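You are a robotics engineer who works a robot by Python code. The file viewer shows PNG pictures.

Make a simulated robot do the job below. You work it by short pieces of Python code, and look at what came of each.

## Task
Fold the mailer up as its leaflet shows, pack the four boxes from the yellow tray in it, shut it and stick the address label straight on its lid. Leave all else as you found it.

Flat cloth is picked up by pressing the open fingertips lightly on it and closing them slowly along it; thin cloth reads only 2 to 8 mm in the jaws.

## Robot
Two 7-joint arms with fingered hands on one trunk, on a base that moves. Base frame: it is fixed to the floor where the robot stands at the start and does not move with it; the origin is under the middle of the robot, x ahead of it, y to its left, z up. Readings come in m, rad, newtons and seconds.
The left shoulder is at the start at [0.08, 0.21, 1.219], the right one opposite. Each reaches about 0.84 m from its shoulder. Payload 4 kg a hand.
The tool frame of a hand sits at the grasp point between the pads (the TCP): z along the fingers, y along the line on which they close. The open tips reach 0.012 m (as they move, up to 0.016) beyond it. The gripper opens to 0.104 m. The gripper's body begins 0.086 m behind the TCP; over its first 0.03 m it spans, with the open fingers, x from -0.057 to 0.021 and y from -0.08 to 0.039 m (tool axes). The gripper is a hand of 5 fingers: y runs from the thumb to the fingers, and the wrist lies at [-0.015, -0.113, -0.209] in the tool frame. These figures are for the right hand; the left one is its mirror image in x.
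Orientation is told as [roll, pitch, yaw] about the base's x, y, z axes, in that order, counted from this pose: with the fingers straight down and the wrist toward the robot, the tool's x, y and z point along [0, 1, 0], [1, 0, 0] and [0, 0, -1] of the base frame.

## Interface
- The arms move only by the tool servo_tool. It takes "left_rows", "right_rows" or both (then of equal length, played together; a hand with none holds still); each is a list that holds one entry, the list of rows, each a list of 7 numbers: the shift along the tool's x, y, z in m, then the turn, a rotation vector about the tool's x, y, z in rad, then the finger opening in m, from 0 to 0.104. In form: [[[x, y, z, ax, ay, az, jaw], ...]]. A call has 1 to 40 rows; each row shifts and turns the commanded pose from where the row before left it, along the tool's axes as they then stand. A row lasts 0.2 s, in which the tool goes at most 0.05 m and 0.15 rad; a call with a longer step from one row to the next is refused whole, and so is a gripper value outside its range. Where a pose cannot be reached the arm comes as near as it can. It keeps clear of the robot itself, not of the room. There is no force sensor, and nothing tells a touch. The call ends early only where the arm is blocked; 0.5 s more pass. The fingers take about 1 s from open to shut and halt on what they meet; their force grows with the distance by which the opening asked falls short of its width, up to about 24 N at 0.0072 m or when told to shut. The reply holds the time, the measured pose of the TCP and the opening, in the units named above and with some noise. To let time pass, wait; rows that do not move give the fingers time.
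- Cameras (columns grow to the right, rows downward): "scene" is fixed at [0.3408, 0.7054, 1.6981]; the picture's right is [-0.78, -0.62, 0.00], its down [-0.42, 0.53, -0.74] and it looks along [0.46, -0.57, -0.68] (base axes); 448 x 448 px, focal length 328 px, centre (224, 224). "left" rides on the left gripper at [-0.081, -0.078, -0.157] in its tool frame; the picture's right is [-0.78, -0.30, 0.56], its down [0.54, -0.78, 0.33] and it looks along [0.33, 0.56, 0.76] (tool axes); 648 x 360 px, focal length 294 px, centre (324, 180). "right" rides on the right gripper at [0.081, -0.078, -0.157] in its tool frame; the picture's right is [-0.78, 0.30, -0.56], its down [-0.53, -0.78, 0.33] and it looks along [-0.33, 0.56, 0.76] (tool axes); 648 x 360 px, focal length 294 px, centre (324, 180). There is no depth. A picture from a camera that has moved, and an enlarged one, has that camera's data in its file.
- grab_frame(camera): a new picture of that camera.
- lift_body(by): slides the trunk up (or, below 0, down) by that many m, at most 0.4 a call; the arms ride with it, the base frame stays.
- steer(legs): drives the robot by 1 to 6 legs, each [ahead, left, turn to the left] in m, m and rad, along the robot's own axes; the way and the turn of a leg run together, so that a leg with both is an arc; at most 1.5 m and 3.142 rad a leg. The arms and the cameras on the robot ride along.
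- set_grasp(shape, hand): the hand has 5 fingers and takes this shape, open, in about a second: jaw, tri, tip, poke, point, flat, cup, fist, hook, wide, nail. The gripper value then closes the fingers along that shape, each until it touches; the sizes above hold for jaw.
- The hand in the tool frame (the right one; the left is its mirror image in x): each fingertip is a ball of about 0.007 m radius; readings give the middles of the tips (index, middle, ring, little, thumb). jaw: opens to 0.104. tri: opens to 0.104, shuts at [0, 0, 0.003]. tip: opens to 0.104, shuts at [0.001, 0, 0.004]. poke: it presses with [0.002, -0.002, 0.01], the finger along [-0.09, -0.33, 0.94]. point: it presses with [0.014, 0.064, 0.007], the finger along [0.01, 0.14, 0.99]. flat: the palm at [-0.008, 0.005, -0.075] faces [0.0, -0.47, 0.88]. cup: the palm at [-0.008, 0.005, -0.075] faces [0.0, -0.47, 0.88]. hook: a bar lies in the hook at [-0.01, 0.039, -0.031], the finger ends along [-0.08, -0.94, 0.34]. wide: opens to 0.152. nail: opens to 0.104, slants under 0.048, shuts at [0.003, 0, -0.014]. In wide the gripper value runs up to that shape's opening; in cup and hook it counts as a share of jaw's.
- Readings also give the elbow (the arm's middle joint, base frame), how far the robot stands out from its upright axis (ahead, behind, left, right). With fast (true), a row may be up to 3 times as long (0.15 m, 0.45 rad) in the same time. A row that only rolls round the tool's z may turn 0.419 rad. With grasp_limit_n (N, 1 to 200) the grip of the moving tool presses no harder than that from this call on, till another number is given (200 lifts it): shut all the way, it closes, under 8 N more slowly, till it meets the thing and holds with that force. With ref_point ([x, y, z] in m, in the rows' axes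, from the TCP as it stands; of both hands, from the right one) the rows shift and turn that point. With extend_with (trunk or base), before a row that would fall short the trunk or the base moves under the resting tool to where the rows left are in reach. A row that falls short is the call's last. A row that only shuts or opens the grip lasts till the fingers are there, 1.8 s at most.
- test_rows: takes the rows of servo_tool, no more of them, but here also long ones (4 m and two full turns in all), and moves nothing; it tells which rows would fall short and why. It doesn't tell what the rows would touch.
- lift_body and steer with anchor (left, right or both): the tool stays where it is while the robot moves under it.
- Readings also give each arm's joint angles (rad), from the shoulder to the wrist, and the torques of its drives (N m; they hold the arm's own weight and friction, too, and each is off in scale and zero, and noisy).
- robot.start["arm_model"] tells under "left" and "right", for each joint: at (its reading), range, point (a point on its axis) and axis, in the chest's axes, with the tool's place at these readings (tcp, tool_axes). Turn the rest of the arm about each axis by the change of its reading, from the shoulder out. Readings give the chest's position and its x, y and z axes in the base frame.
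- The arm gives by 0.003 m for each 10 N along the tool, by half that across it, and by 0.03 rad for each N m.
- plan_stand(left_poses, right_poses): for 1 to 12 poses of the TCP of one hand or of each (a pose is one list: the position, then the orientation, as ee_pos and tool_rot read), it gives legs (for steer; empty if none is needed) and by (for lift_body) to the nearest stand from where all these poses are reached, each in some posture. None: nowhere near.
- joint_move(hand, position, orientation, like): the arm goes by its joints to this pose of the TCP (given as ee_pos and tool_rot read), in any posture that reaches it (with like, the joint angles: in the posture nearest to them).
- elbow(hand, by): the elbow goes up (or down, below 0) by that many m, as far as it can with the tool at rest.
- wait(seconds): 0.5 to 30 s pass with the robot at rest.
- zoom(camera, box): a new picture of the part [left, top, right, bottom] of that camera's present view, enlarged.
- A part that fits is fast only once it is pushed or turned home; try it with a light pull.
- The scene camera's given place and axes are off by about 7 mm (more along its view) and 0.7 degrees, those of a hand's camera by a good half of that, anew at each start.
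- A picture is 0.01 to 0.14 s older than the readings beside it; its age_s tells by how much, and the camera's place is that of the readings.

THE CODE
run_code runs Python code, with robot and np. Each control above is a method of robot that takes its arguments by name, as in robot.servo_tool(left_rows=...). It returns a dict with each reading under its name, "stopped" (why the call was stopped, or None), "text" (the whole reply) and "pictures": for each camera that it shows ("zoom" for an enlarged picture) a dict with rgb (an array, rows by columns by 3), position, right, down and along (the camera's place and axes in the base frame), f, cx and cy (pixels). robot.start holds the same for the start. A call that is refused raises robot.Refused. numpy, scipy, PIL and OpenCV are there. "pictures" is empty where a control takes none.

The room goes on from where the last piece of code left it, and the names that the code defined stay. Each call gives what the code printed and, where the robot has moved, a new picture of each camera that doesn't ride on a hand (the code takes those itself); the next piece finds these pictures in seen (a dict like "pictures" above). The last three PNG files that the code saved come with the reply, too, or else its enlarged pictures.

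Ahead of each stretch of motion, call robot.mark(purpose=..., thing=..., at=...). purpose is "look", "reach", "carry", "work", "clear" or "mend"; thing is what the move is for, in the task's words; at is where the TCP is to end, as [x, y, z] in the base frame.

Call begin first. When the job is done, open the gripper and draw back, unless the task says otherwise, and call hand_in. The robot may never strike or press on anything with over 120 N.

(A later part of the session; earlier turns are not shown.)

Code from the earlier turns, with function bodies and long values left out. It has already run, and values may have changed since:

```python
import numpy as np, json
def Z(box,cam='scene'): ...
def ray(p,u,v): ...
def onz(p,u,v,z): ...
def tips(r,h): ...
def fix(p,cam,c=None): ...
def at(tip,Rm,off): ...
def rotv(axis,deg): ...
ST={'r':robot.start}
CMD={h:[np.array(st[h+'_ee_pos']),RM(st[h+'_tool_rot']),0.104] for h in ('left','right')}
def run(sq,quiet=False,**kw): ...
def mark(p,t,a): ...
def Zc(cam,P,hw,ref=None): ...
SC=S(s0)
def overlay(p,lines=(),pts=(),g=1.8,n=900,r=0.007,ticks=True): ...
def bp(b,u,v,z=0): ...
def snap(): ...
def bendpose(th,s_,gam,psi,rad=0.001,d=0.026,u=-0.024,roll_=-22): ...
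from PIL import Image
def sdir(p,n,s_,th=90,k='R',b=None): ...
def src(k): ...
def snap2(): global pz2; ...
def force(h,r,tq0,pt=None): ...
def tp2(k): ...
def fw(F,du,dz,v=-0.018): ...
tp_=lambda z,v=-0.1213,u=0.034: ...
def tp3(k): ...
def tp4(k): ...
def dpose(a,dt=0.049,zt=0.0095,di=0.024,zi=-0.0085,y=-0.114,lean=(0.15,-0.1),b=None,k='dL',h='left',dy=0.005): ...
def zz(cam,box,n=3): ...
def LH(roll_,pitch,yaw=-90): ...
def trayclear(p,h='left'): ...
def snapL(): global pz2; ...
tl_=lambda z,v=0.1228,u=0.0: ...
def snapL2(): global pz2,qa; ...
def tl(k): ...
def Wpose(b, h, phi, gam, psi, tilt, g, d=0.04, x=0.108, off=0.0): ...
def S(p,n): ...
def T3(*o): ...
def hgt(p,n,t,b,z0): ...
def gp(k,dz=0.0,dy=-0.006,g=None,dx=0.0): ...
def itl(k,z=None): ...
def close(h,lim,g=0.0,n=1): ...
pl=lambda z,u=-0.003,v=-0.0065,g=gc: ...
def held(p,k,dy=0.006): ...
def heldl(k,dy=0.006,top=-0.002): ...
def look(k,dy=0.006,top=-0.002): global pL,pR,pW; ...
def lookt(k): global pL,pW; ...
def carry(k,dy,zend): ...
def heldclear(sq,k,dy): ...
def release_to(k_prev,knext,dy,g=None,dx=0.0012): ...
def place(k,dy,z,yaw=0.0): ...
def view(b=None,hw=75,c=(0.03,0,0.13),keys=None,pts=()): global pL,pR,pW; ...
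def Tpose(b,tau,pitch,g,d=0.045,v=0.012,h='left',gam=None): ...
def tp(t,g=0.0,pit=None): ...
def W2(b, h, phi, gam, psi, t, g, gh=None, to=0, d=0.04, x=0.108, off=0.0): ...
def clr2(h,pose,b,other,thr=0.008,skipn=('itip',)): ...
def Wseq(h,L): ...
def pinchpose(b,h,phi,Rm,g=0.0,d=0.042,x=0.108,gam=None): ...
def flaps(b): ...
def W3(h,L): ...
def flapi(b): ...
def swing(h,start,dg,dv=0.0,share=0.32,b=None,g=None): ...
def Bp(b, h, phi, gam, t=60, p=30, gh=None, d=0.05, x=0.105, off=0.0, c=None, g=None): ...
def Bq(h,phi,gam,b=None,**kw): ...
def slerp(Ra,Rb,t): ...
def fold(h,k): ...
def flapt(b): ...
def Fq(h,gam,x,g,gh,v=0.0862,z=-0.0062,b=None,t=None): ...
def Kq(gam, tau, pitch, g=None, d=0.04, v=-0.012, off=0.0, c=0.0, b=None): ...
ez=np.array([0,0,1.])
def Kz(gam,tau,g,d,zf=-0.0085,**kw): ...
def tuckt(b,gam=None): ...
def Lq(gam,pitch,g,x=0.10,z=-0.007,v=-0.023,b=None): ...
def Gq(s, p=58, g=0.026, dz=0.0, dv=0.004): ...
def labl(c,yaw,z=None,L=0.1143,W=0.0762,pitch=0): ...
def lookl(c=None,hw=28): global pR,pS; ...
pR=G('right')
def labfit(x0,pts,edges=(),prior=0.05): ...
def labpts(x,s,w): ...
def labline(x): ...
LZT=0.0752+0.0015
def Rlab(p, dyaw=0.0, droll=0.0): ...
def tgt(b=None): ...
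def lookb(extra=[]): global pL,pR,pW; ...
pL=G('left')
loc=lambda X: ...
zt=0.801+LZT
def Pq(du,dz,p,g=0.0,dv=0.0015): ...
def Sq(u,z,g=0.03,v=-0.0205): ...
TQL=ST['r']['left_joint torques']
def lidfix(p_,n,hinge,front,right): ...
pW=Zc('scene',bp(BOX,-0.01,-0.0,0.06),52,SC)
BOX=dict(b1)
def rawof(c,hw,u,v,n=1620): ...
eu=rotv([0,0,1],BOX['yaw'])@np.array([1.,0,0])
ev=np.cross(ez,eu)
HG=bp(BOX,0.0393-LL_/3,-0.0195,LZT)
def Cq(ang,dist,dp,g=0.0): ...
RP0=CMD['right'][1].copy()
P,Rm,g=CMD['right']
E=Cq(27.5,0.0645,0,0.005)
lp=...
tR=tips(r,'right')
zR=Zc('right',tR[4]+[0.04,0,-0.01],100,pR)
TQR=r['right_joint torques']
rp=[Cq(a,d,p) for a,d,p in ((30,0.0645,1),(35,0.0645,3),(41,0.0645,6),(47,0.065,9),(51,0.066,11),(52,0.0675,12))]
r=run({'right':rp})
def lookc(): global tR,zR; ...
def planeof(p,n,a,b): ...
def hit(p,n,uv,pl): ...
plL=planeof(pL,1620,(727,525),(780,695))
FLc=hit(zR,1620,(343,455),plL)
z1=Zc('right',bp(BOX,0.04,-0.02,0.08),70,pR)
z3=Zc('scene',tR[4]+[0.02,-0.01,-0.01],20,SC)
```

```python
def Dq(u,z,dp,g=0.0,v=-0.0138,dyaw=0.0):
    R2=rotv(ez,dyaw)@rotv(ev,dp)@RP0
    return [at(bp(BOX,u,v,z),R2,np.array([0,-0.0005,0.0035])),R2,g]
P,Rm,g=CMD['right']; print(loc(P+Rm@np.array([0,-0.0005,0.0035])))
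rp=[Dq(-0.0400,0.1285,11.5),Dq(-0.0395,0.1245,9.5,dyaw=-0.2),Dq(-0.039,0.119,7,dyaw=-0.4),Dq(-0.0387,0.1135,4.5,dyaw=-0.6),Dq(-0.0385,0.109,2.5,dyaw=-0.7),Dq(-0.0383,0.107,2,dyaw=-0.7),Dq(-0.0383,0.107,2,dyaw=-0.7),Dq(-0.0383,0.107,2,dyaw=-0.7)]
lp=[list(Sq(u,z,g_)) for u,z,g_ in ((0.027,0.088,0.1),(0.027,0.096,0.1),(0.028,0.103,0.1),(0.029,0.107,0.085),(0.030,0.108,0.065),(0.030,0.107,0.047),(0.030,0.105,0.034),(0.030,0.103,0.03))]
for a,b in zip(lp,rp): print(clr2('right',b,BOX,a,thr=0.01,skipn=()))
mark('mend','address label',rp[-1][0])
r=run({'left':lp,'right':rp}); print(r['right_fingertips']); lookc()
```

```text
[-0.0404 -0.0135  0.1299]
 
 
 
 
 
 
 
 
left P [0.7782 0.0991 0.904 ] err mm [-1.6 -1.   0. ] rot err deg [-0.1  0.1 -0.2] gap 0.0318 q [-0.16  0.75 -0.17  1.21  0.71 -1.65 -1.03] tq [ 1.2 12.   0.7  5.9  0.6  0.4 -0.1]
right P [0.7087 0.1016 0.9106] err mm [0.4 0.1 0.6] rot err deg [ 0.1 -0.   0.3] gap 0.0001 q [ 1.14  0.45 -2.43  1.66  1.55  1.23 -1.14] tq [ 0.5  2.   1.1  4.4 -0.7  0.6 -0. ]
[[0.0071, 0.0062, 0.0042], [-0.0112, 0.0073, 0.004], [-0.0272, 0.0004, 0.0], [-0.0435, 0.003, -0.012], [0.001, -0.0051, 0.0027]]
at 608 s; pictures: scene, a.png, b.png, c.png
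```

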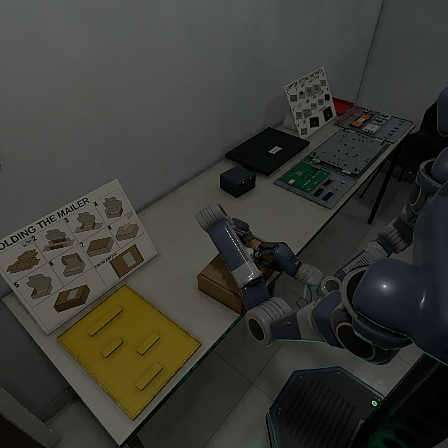

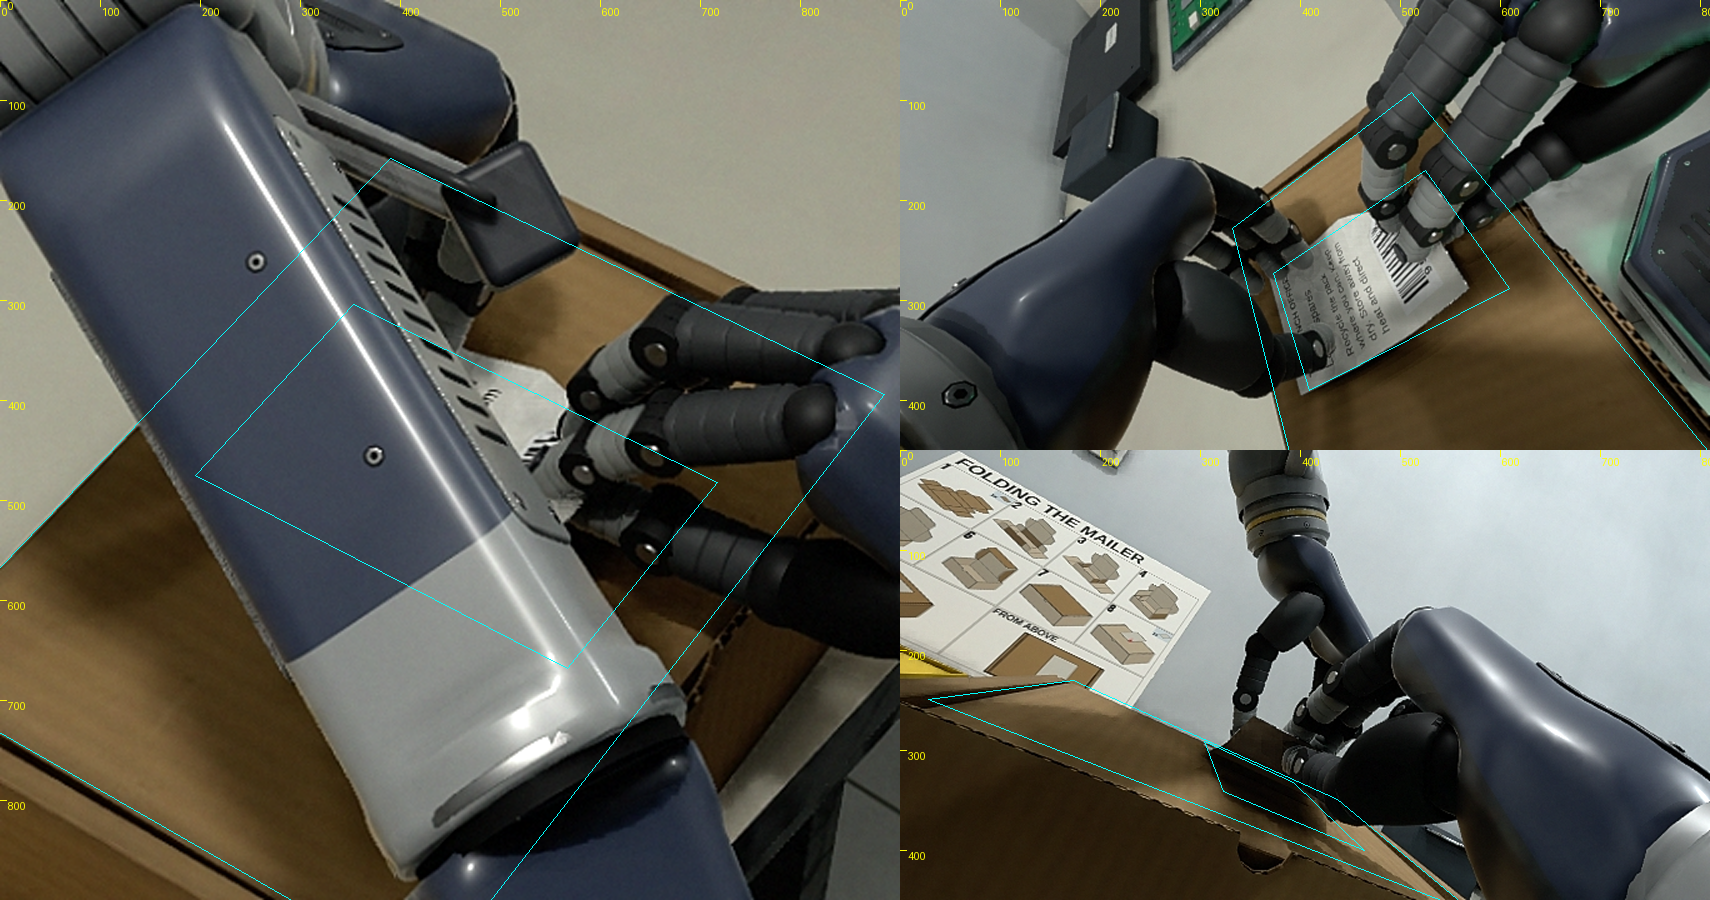

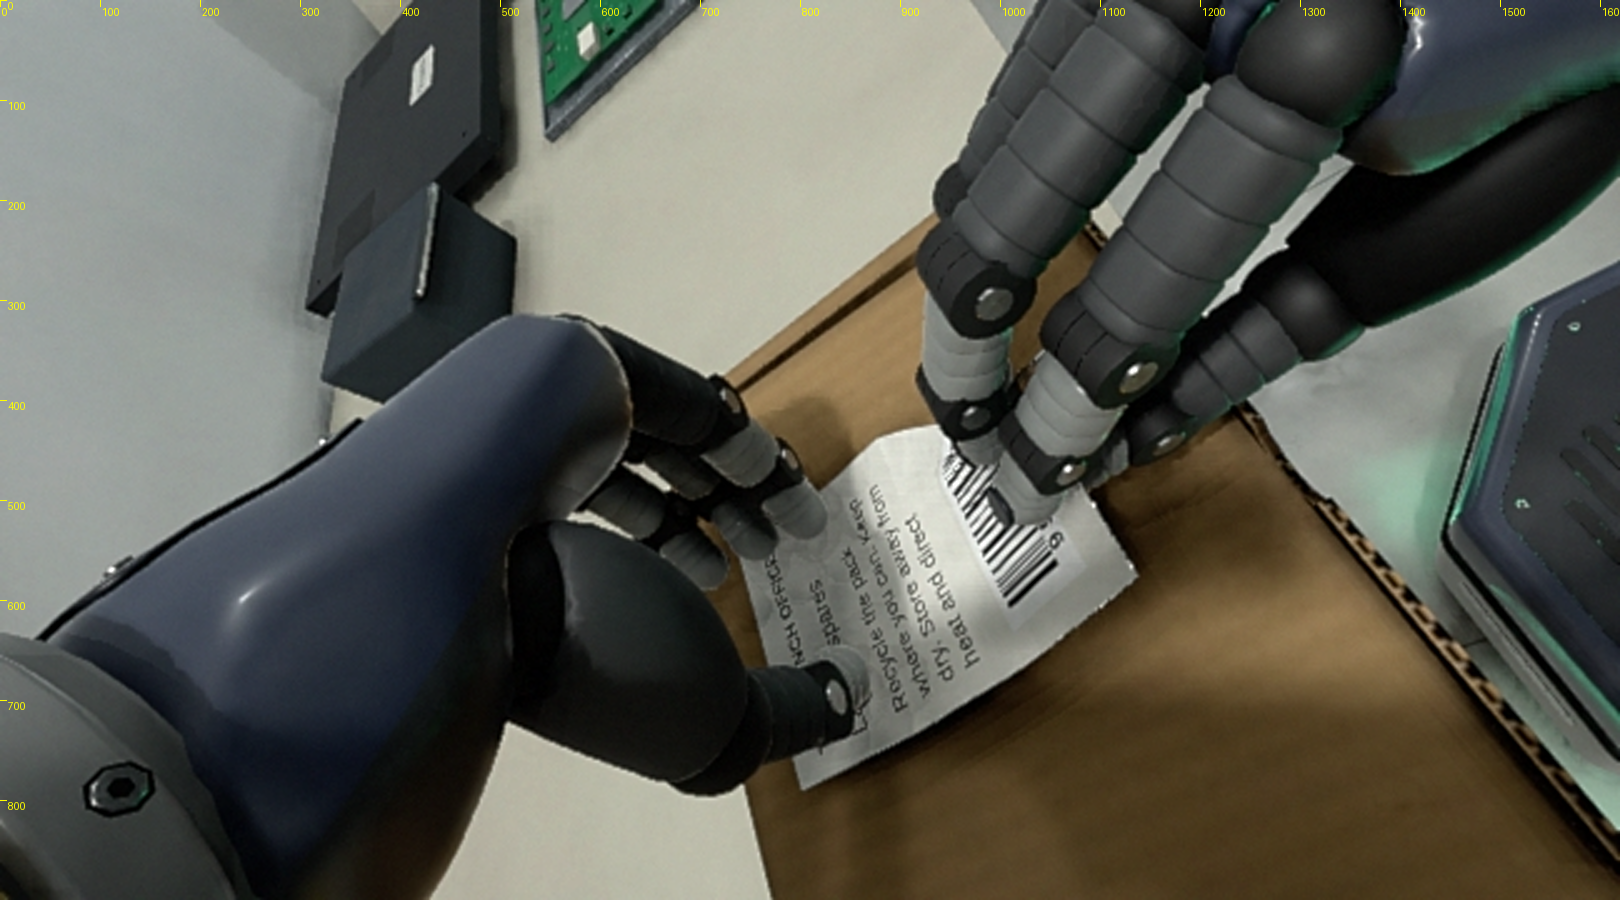

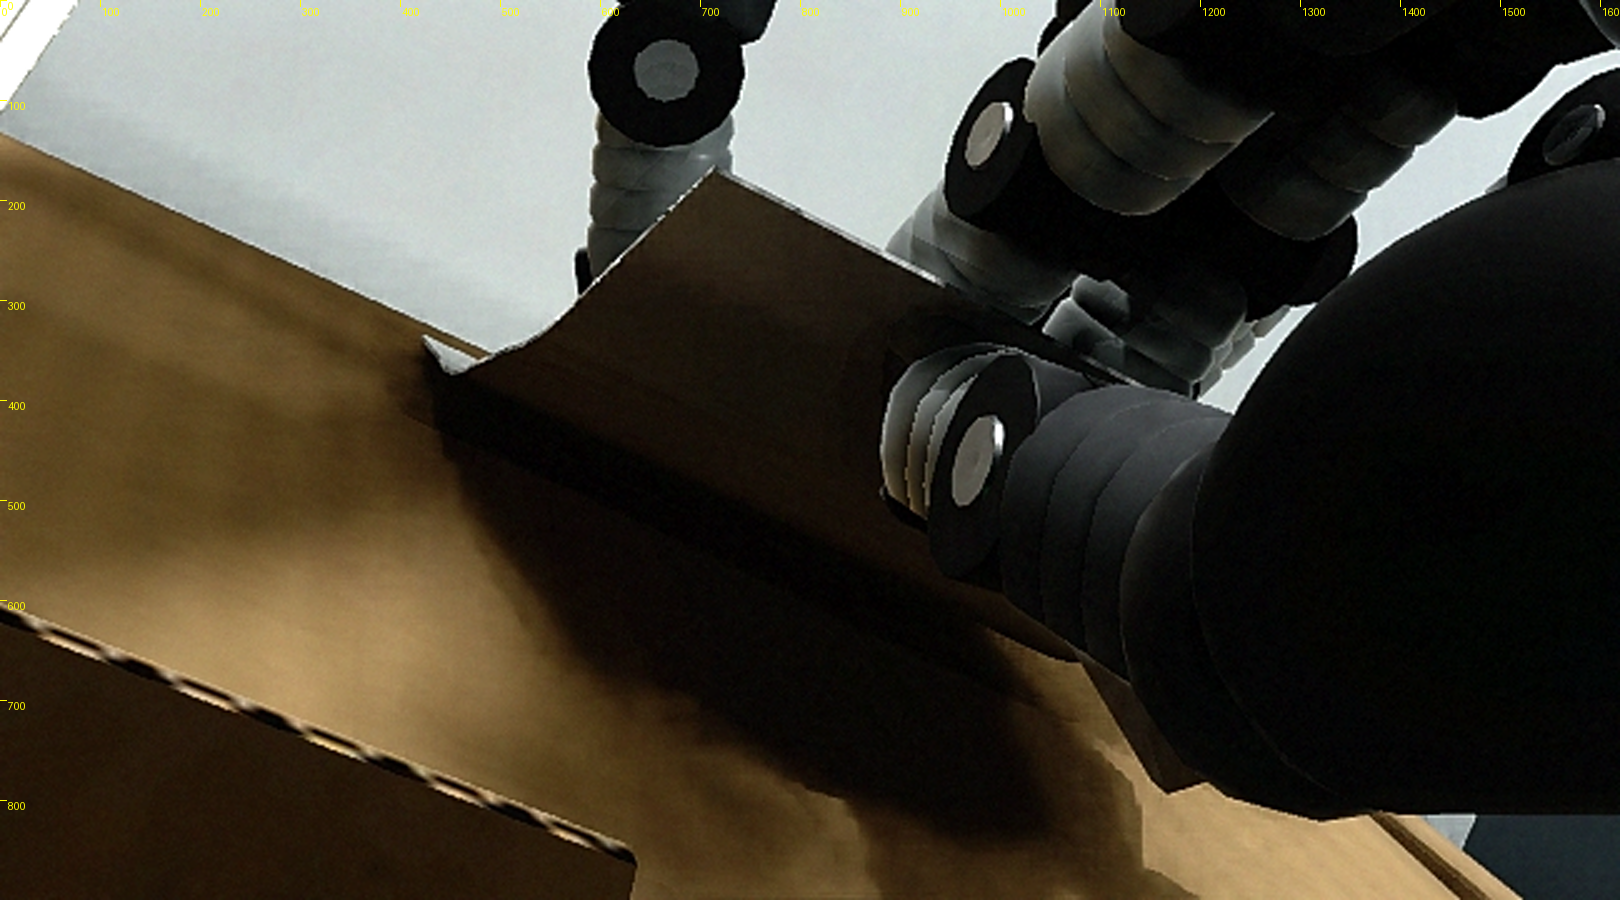

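```python
zL=fix(Z([262,190,424,360],'left'),'left') if False else Zc('left',bp(BOX,0.055,-0.005,LZT),110,pL)
Image.fromarray(overlay(zL,[],[],n=1620,g=2.6)).save('a.png')
print([loc(onz(pL,u*S(pL,1620),v*S(pL,1620),zt+0.0005)).tolist() for u,v in ((803,790),(742,570))])
print(loc(T3((pL,1620,803,790),(zR,1620,424,335))),loc(T3((pL,1620,1137,575),(zR,1620,716,168))))
print(lidfix(pL,1620,((746,795),(771,899)),((1340,520),(1619,838),(1240,410)),((745,392),(915,262))))
```

```text
[[0.0628, 0.0176, 0.0772], [0.0614, -0.0518, 0.0772]]
[0.8119 0.1391 0.8752] [0.0007, 0.0007]
[0.7023 0.1334 0.9116] [0.0, 0.0]
[0.0647 0.0162 0.0742] [-0.0449  0.0181  0.1106]
(array([[0.0822, 0.0116],
       [0.0826, 0.0385]]), array([[-0.0831,  0.0186],
       [-0.0836,  0.0814],
       [-0.0823, -0.0132]]), array([[ 0.0387, -0.1144],
       [-0.037 , -0.114 ]]))
at 608 s; pictures: a.png
```

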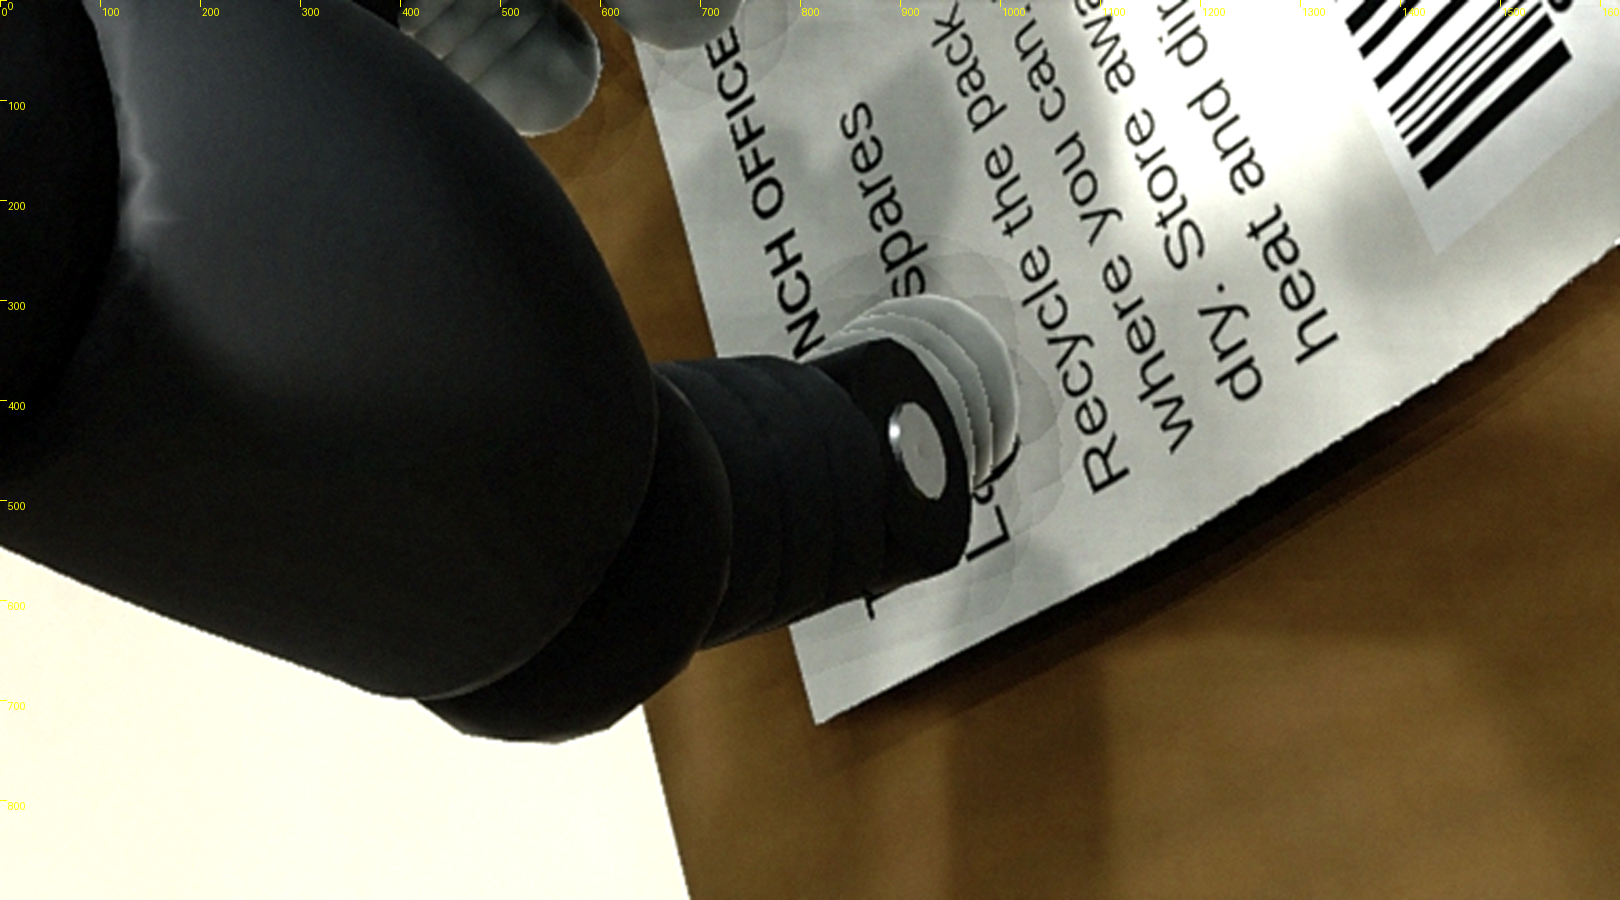

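```python
mark('work','address label',Sq(0.043,0.081)[0])
lp=[list(Sq(u,z,0.04)) for u,z in ((0.036,0.102),(0.041,0.098),(0.043,0.093),(0.043,0.089),(0.043,0.086),(0.043,0.083),(0.043,0.081))]
r=run({'left':lp}); print(force('left',r,TQL),[loc(t).tolist() for t in tips(r,'left')])
mark('clear','address label',CMD['right'][0])
r=close('right',10,0.02); TQR=r['right_joint torques']; lookc(); print([loc(t).tolist() for t in tR])
```

```text
left P [0.7906 0.0999 0.8896] err mm [-2.1 -1.1  7.6] rot err deg [-0.  -0.2 -0.2] gap 0.0388 q [-0.16  0.77 -0.17  1.12  0.71 -1.6  -1.08] tq [ 0.8  7.4 -0.9  2.  -0.6  0.1 -0.2]
(array([-1. ,  0.6, 12.9]), array([0.05])) [[0.034, -0.0478, 0.0843], [0.0513, -0.0485, 0.0844], [0.0683, -0.0483, 0.0885], [0.082, -0.0519, 0.0999], [0.0405, 0.0066, 0.0864]]
gap 0.0231 [[0.0073, 0.0169, 0.0033], [-0.0105, 0.0167, 0.0033], [-0.0262, 0.0175, 0.0005], [-0.0428, 0.0197, -0.0117], [-0.0005, -0.0217, 0.0033]] [0.0003 0.0003 0.0007]
[[-0.031, -0.0072, 0.1241], [-0.0302, -0.0249, 0.1225], [-0.0316, -0.0408, 0.1231], [-0.0408, -0.0584, 0.129], [-0.0473, -0.013, 0.0887]]
at 612 s; pictures: scene, a.png, b.png, c.png
```

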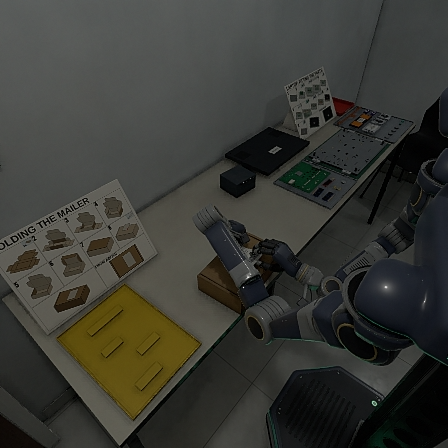

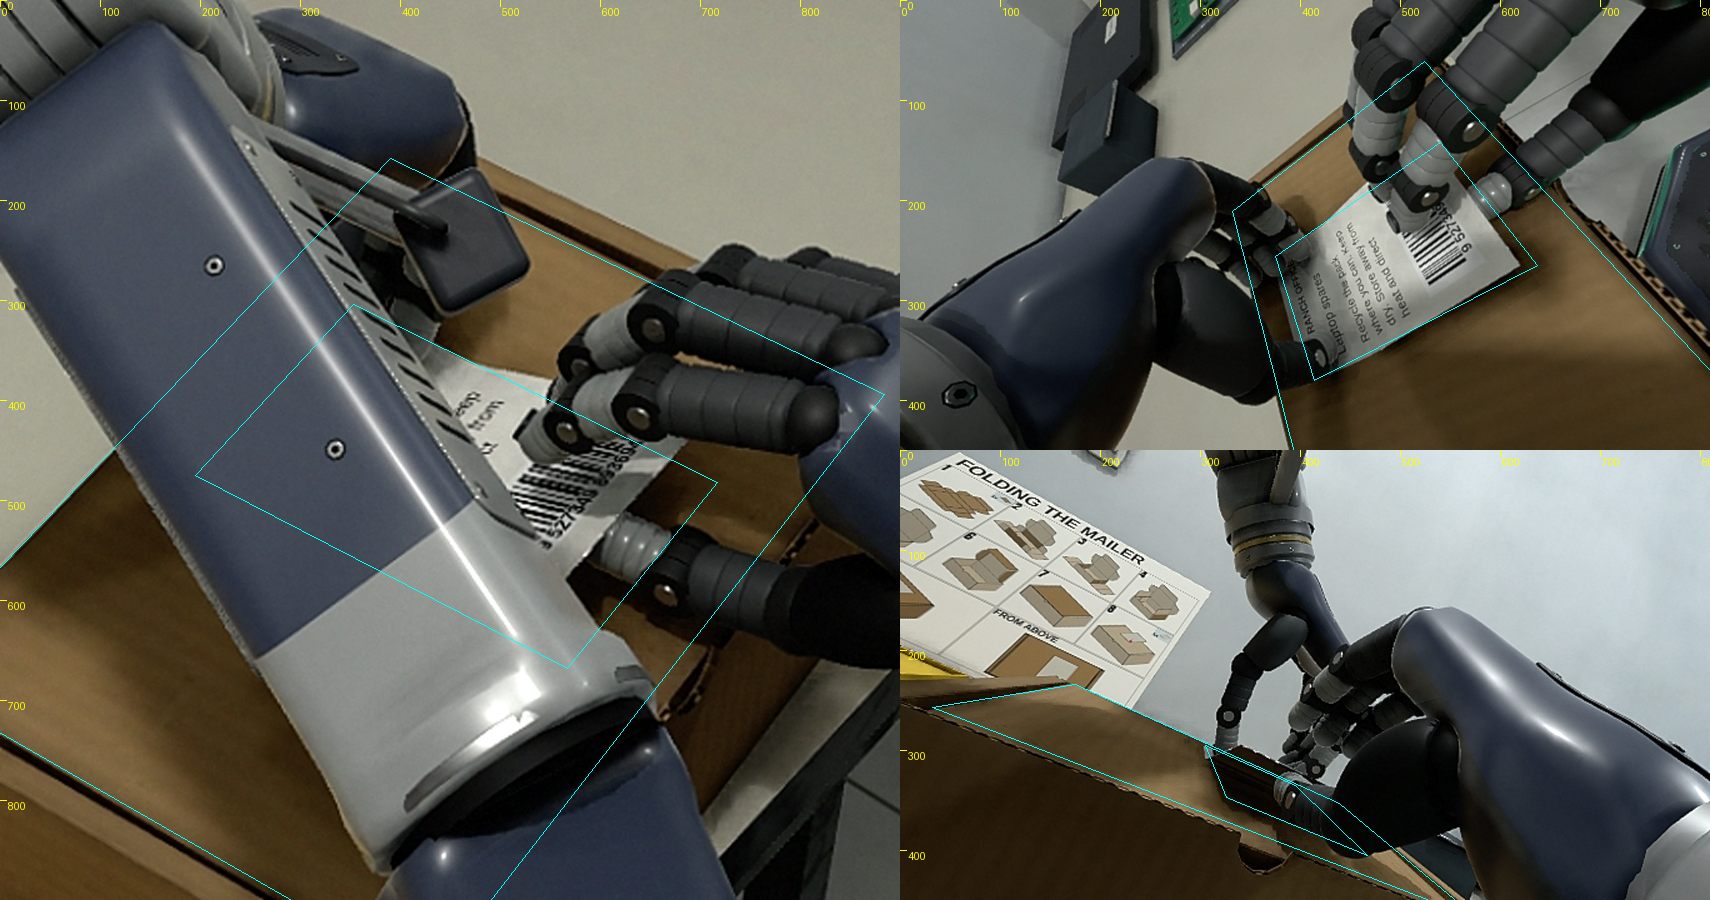

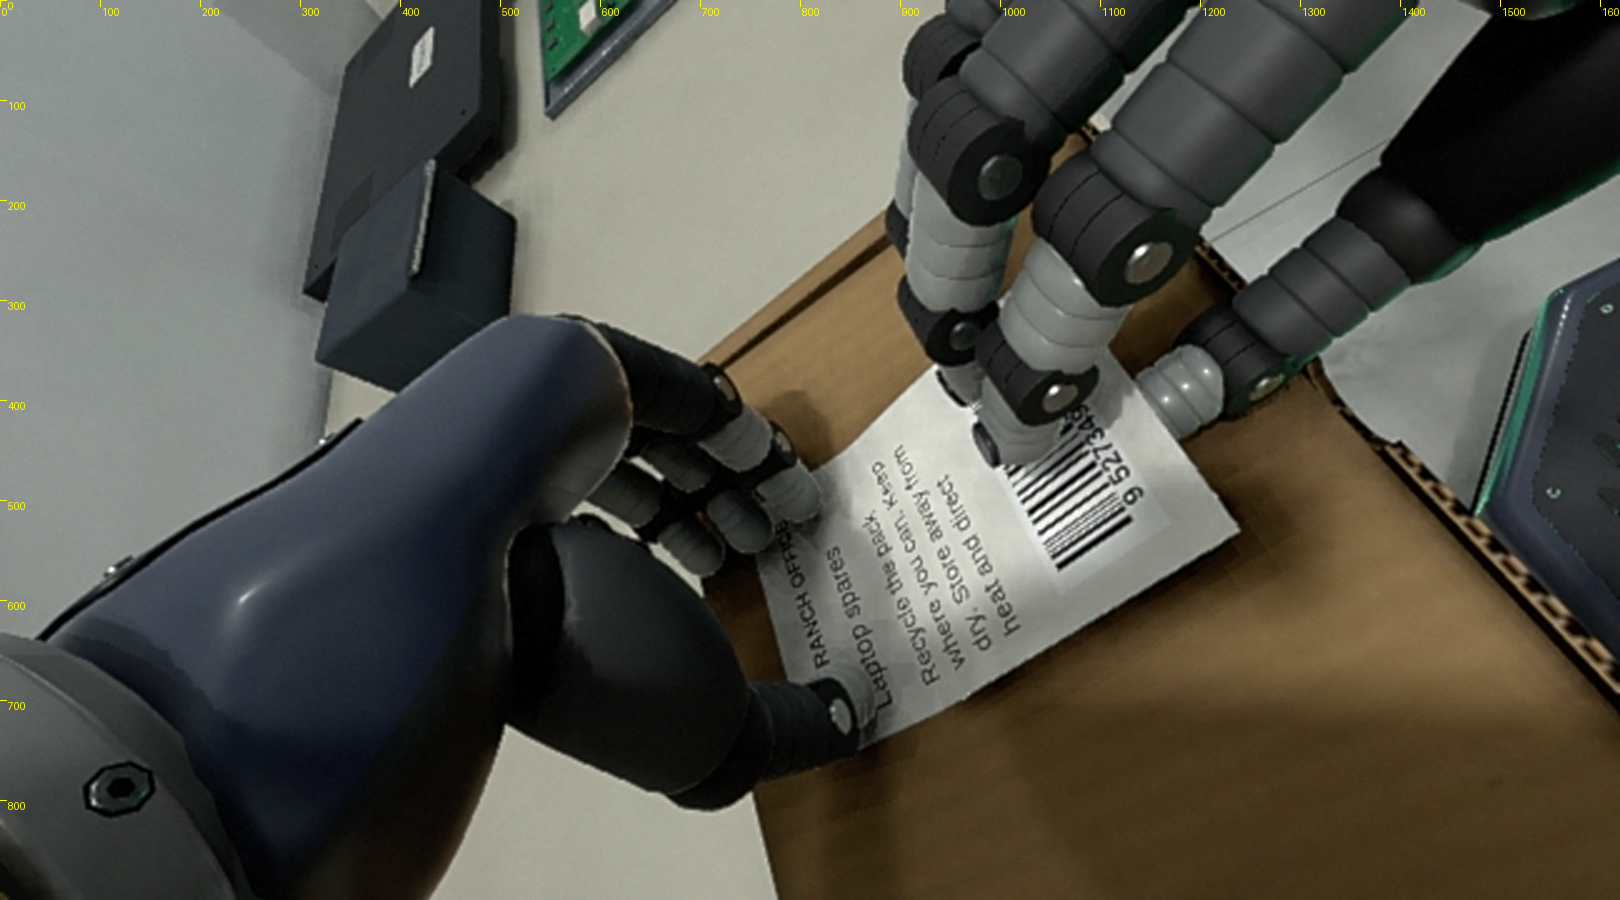

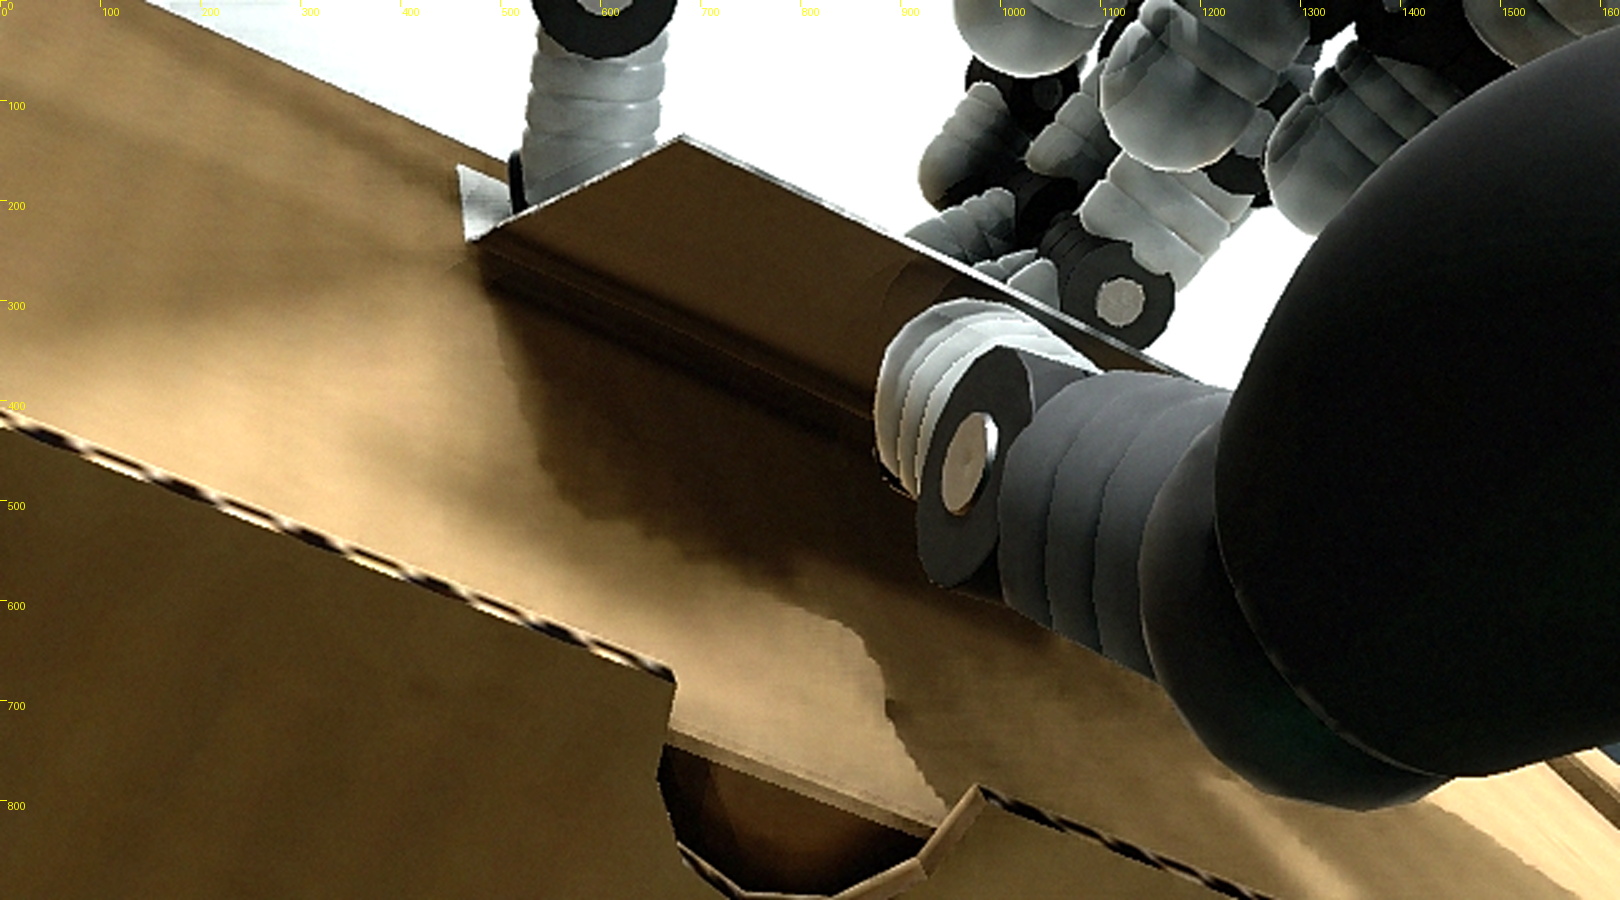

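```python
pL0=pL
P,Rm,g=CMD['right']
mark('clear','address label',P-0.03*eu)
r=run({'right':[[P-d*eu,Rm,g] for d in (0.001,0.0025,0.004)]}); print(force('right',r,TQR),force('left',r,TQL),r['right_fingertips'],r['left_fingertips'])
lookc(); print([loc(t).tolist() for t in tR])
```

```text
right P [0.7039 0.1014 0.91  ] err mm [-0.4  0.1  0. ] rot err deg [ 0.1 -0.3  0.3] gap 0.0184 q [ 1.14  0.45 -2.44  1.66  1.55  1.24 -1.14] tq [ 1.1  2.4  0.9  4.6 -0.7  0.8 -0. ]
(array([-0.8,  0.4,  0.3]), array([0.1312])) (array([-2. , -0.2, 12.9]), array([0.2546])) [[0.0073, 0.0169, 0.0033], [-0.0105, 0.0167, 0.0033], [-0.0262, 0.0175, 0.0005], [-0.0428, 0.0197, -0.0117], [-0.0002, -0.0174, 0.0023]] [[-0.0067, 0.0264, 0.0043], [0.0106, 0.027, 0.0043], [0.0276, 0.0268, 0.0002], [0.0414, 0.0303, -0.0111], [0.0, -0.0297, 0.003]]
[[-0.0357, -0.0072, 0.1234], [-0.0349, -0.025, 0.1218], [-0.0363, -0.0408, 0.1224], [-0.0455, -0.0585, 0.1283], [-0.0511, -0.013, 0.0923]]
at 613 s; pictures: scene, a.png, b.png, c.png
```

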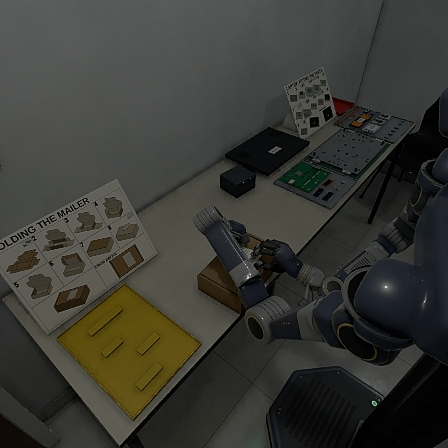

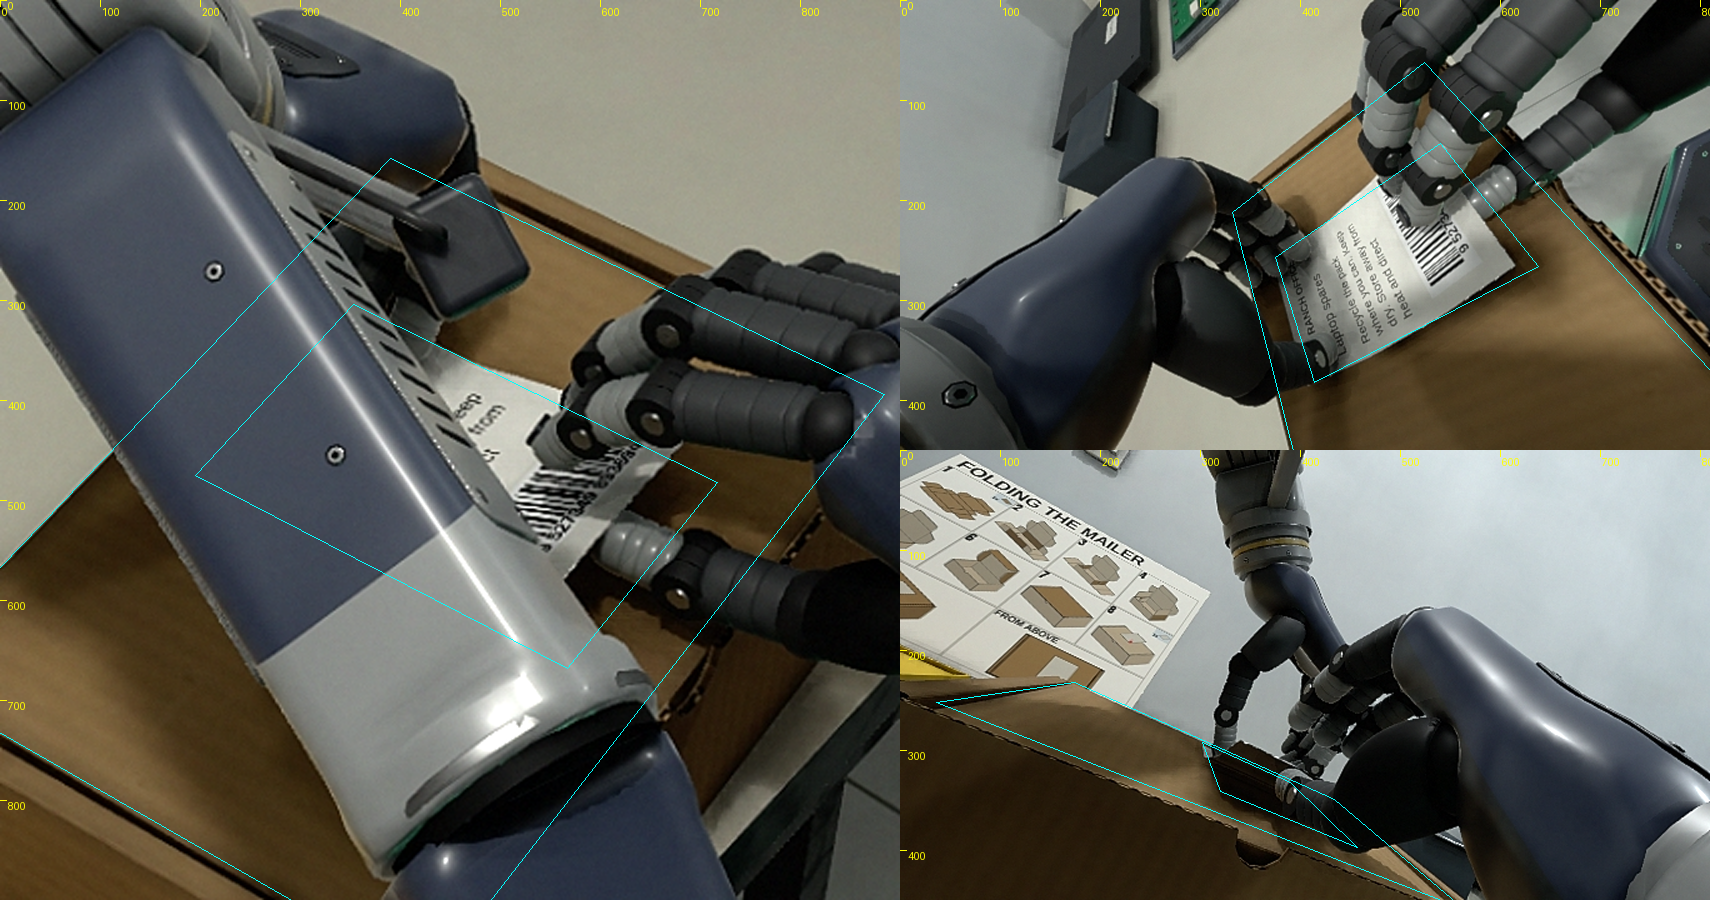

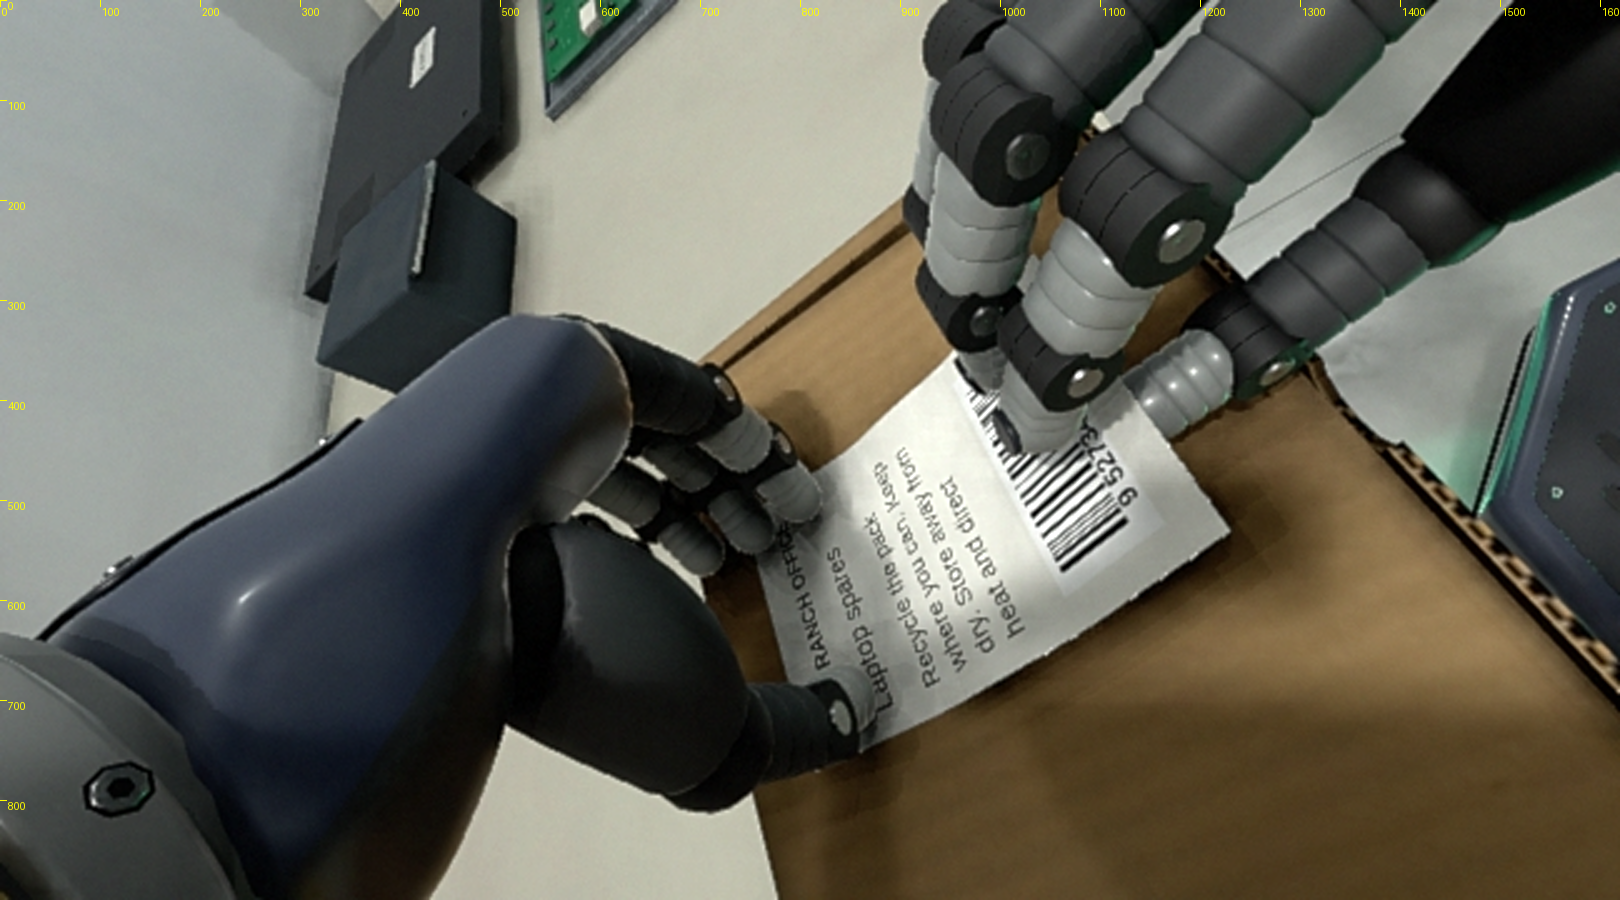

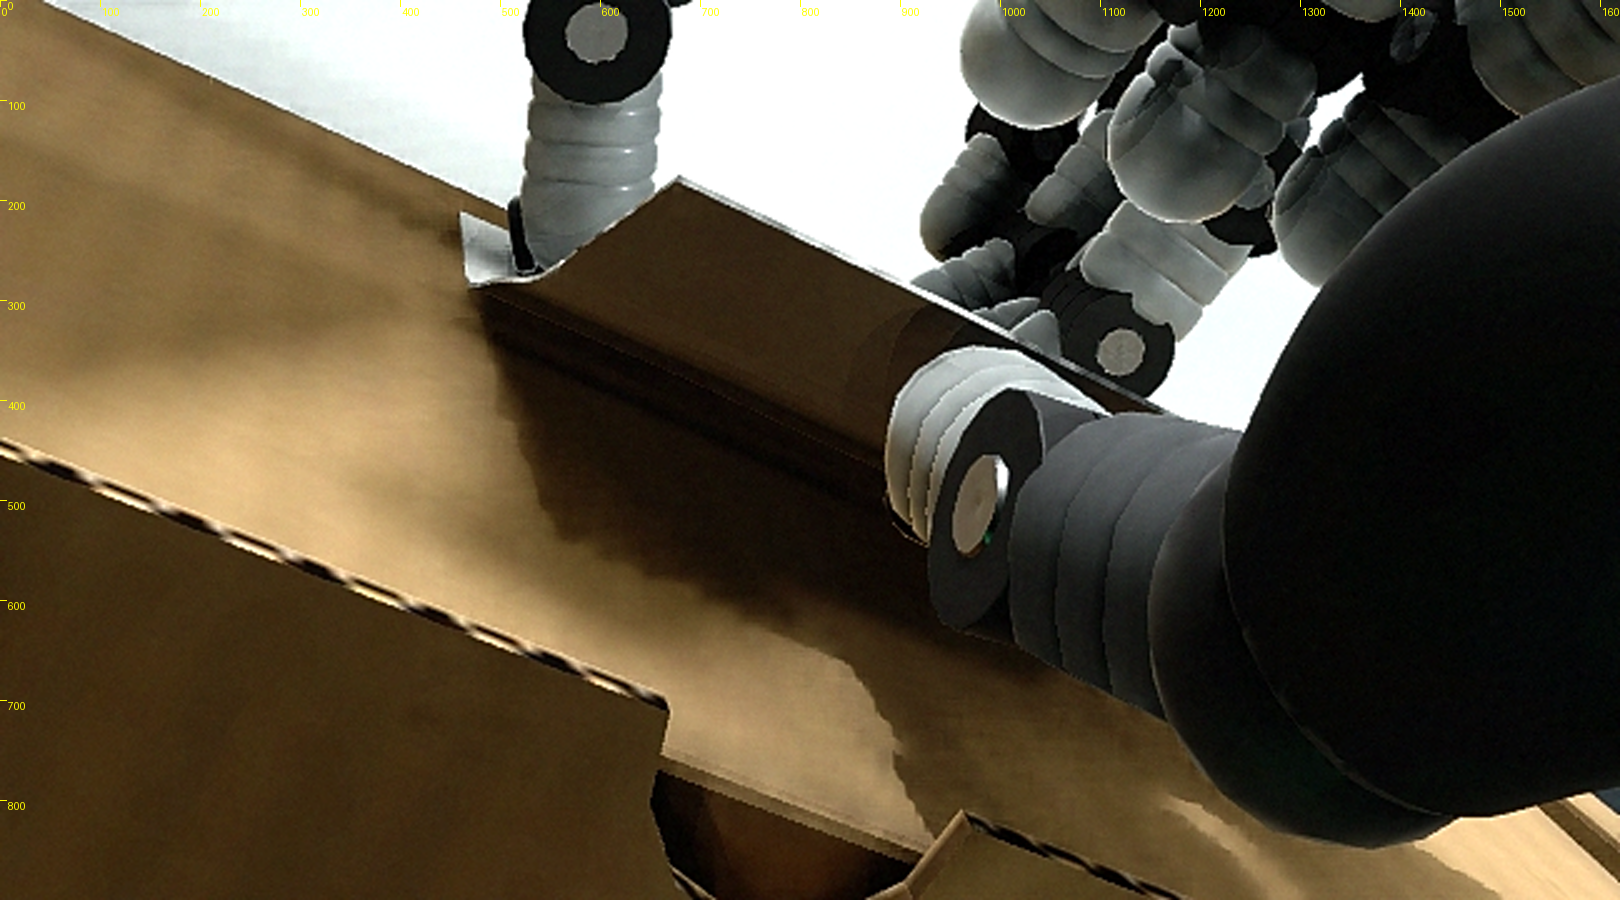

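```python
P,Rm,g=CMD['right']
r=run({'right':[[P-d*eu-0.2*d*ez,Rm,g] for d in (0.0015,0.003,0.0045,0.006)]}); print(force('right',r,TQR),force('left',r,TQL),r['right_fingertips'],r['left_fingertips'])
lookc(); print([loc(t).tolist() for t in tR])
```

```text
right P [0.6994 0.101  0.9099] err mm [1.1 0.2 1.1] rot err deg [ 0.1 -0.2  0.2] gap 0.0188 q [ 1.15  0.46 -2.46  1.66  1.56  1.26 -1.14] tq [ 0.4  2.1  1.2  4.5 -0.8  0.6  0. ]
(array([-3.3, -1.9,  0.3]), array([0.0272])) (array([-2. , -0.1, 13.4]), array([0.954])) [[0.0073, 0.0169, 0.0033], [-0.0105, 0.0167, 0.0033], [-0.0262, 0.0175, 0.0005], [-0.0428, 0.0197, -0.0117], [-0.0002, -0.0174, 0.0023]] [[-0.0067, 0.0264, 0.0043], [0.0106, 0.027, 0.0043], [0.0276, 0.0268, 0.0002], [0.0414, 0.0303, -0.0111], [-0.0006, -0.0283, 0.0024]]
[[-0.0402, -0.0073, 0.1233], [-0.0394, -0.025, 0.1217], [-0.0408, -0.0409, 0.1224], [-0.05, -0.0585, 0.1283], [-0.0556, -0.0131, 0.0922]]
at 614 s; pictures: scene, a.png, b.png, c.png
```

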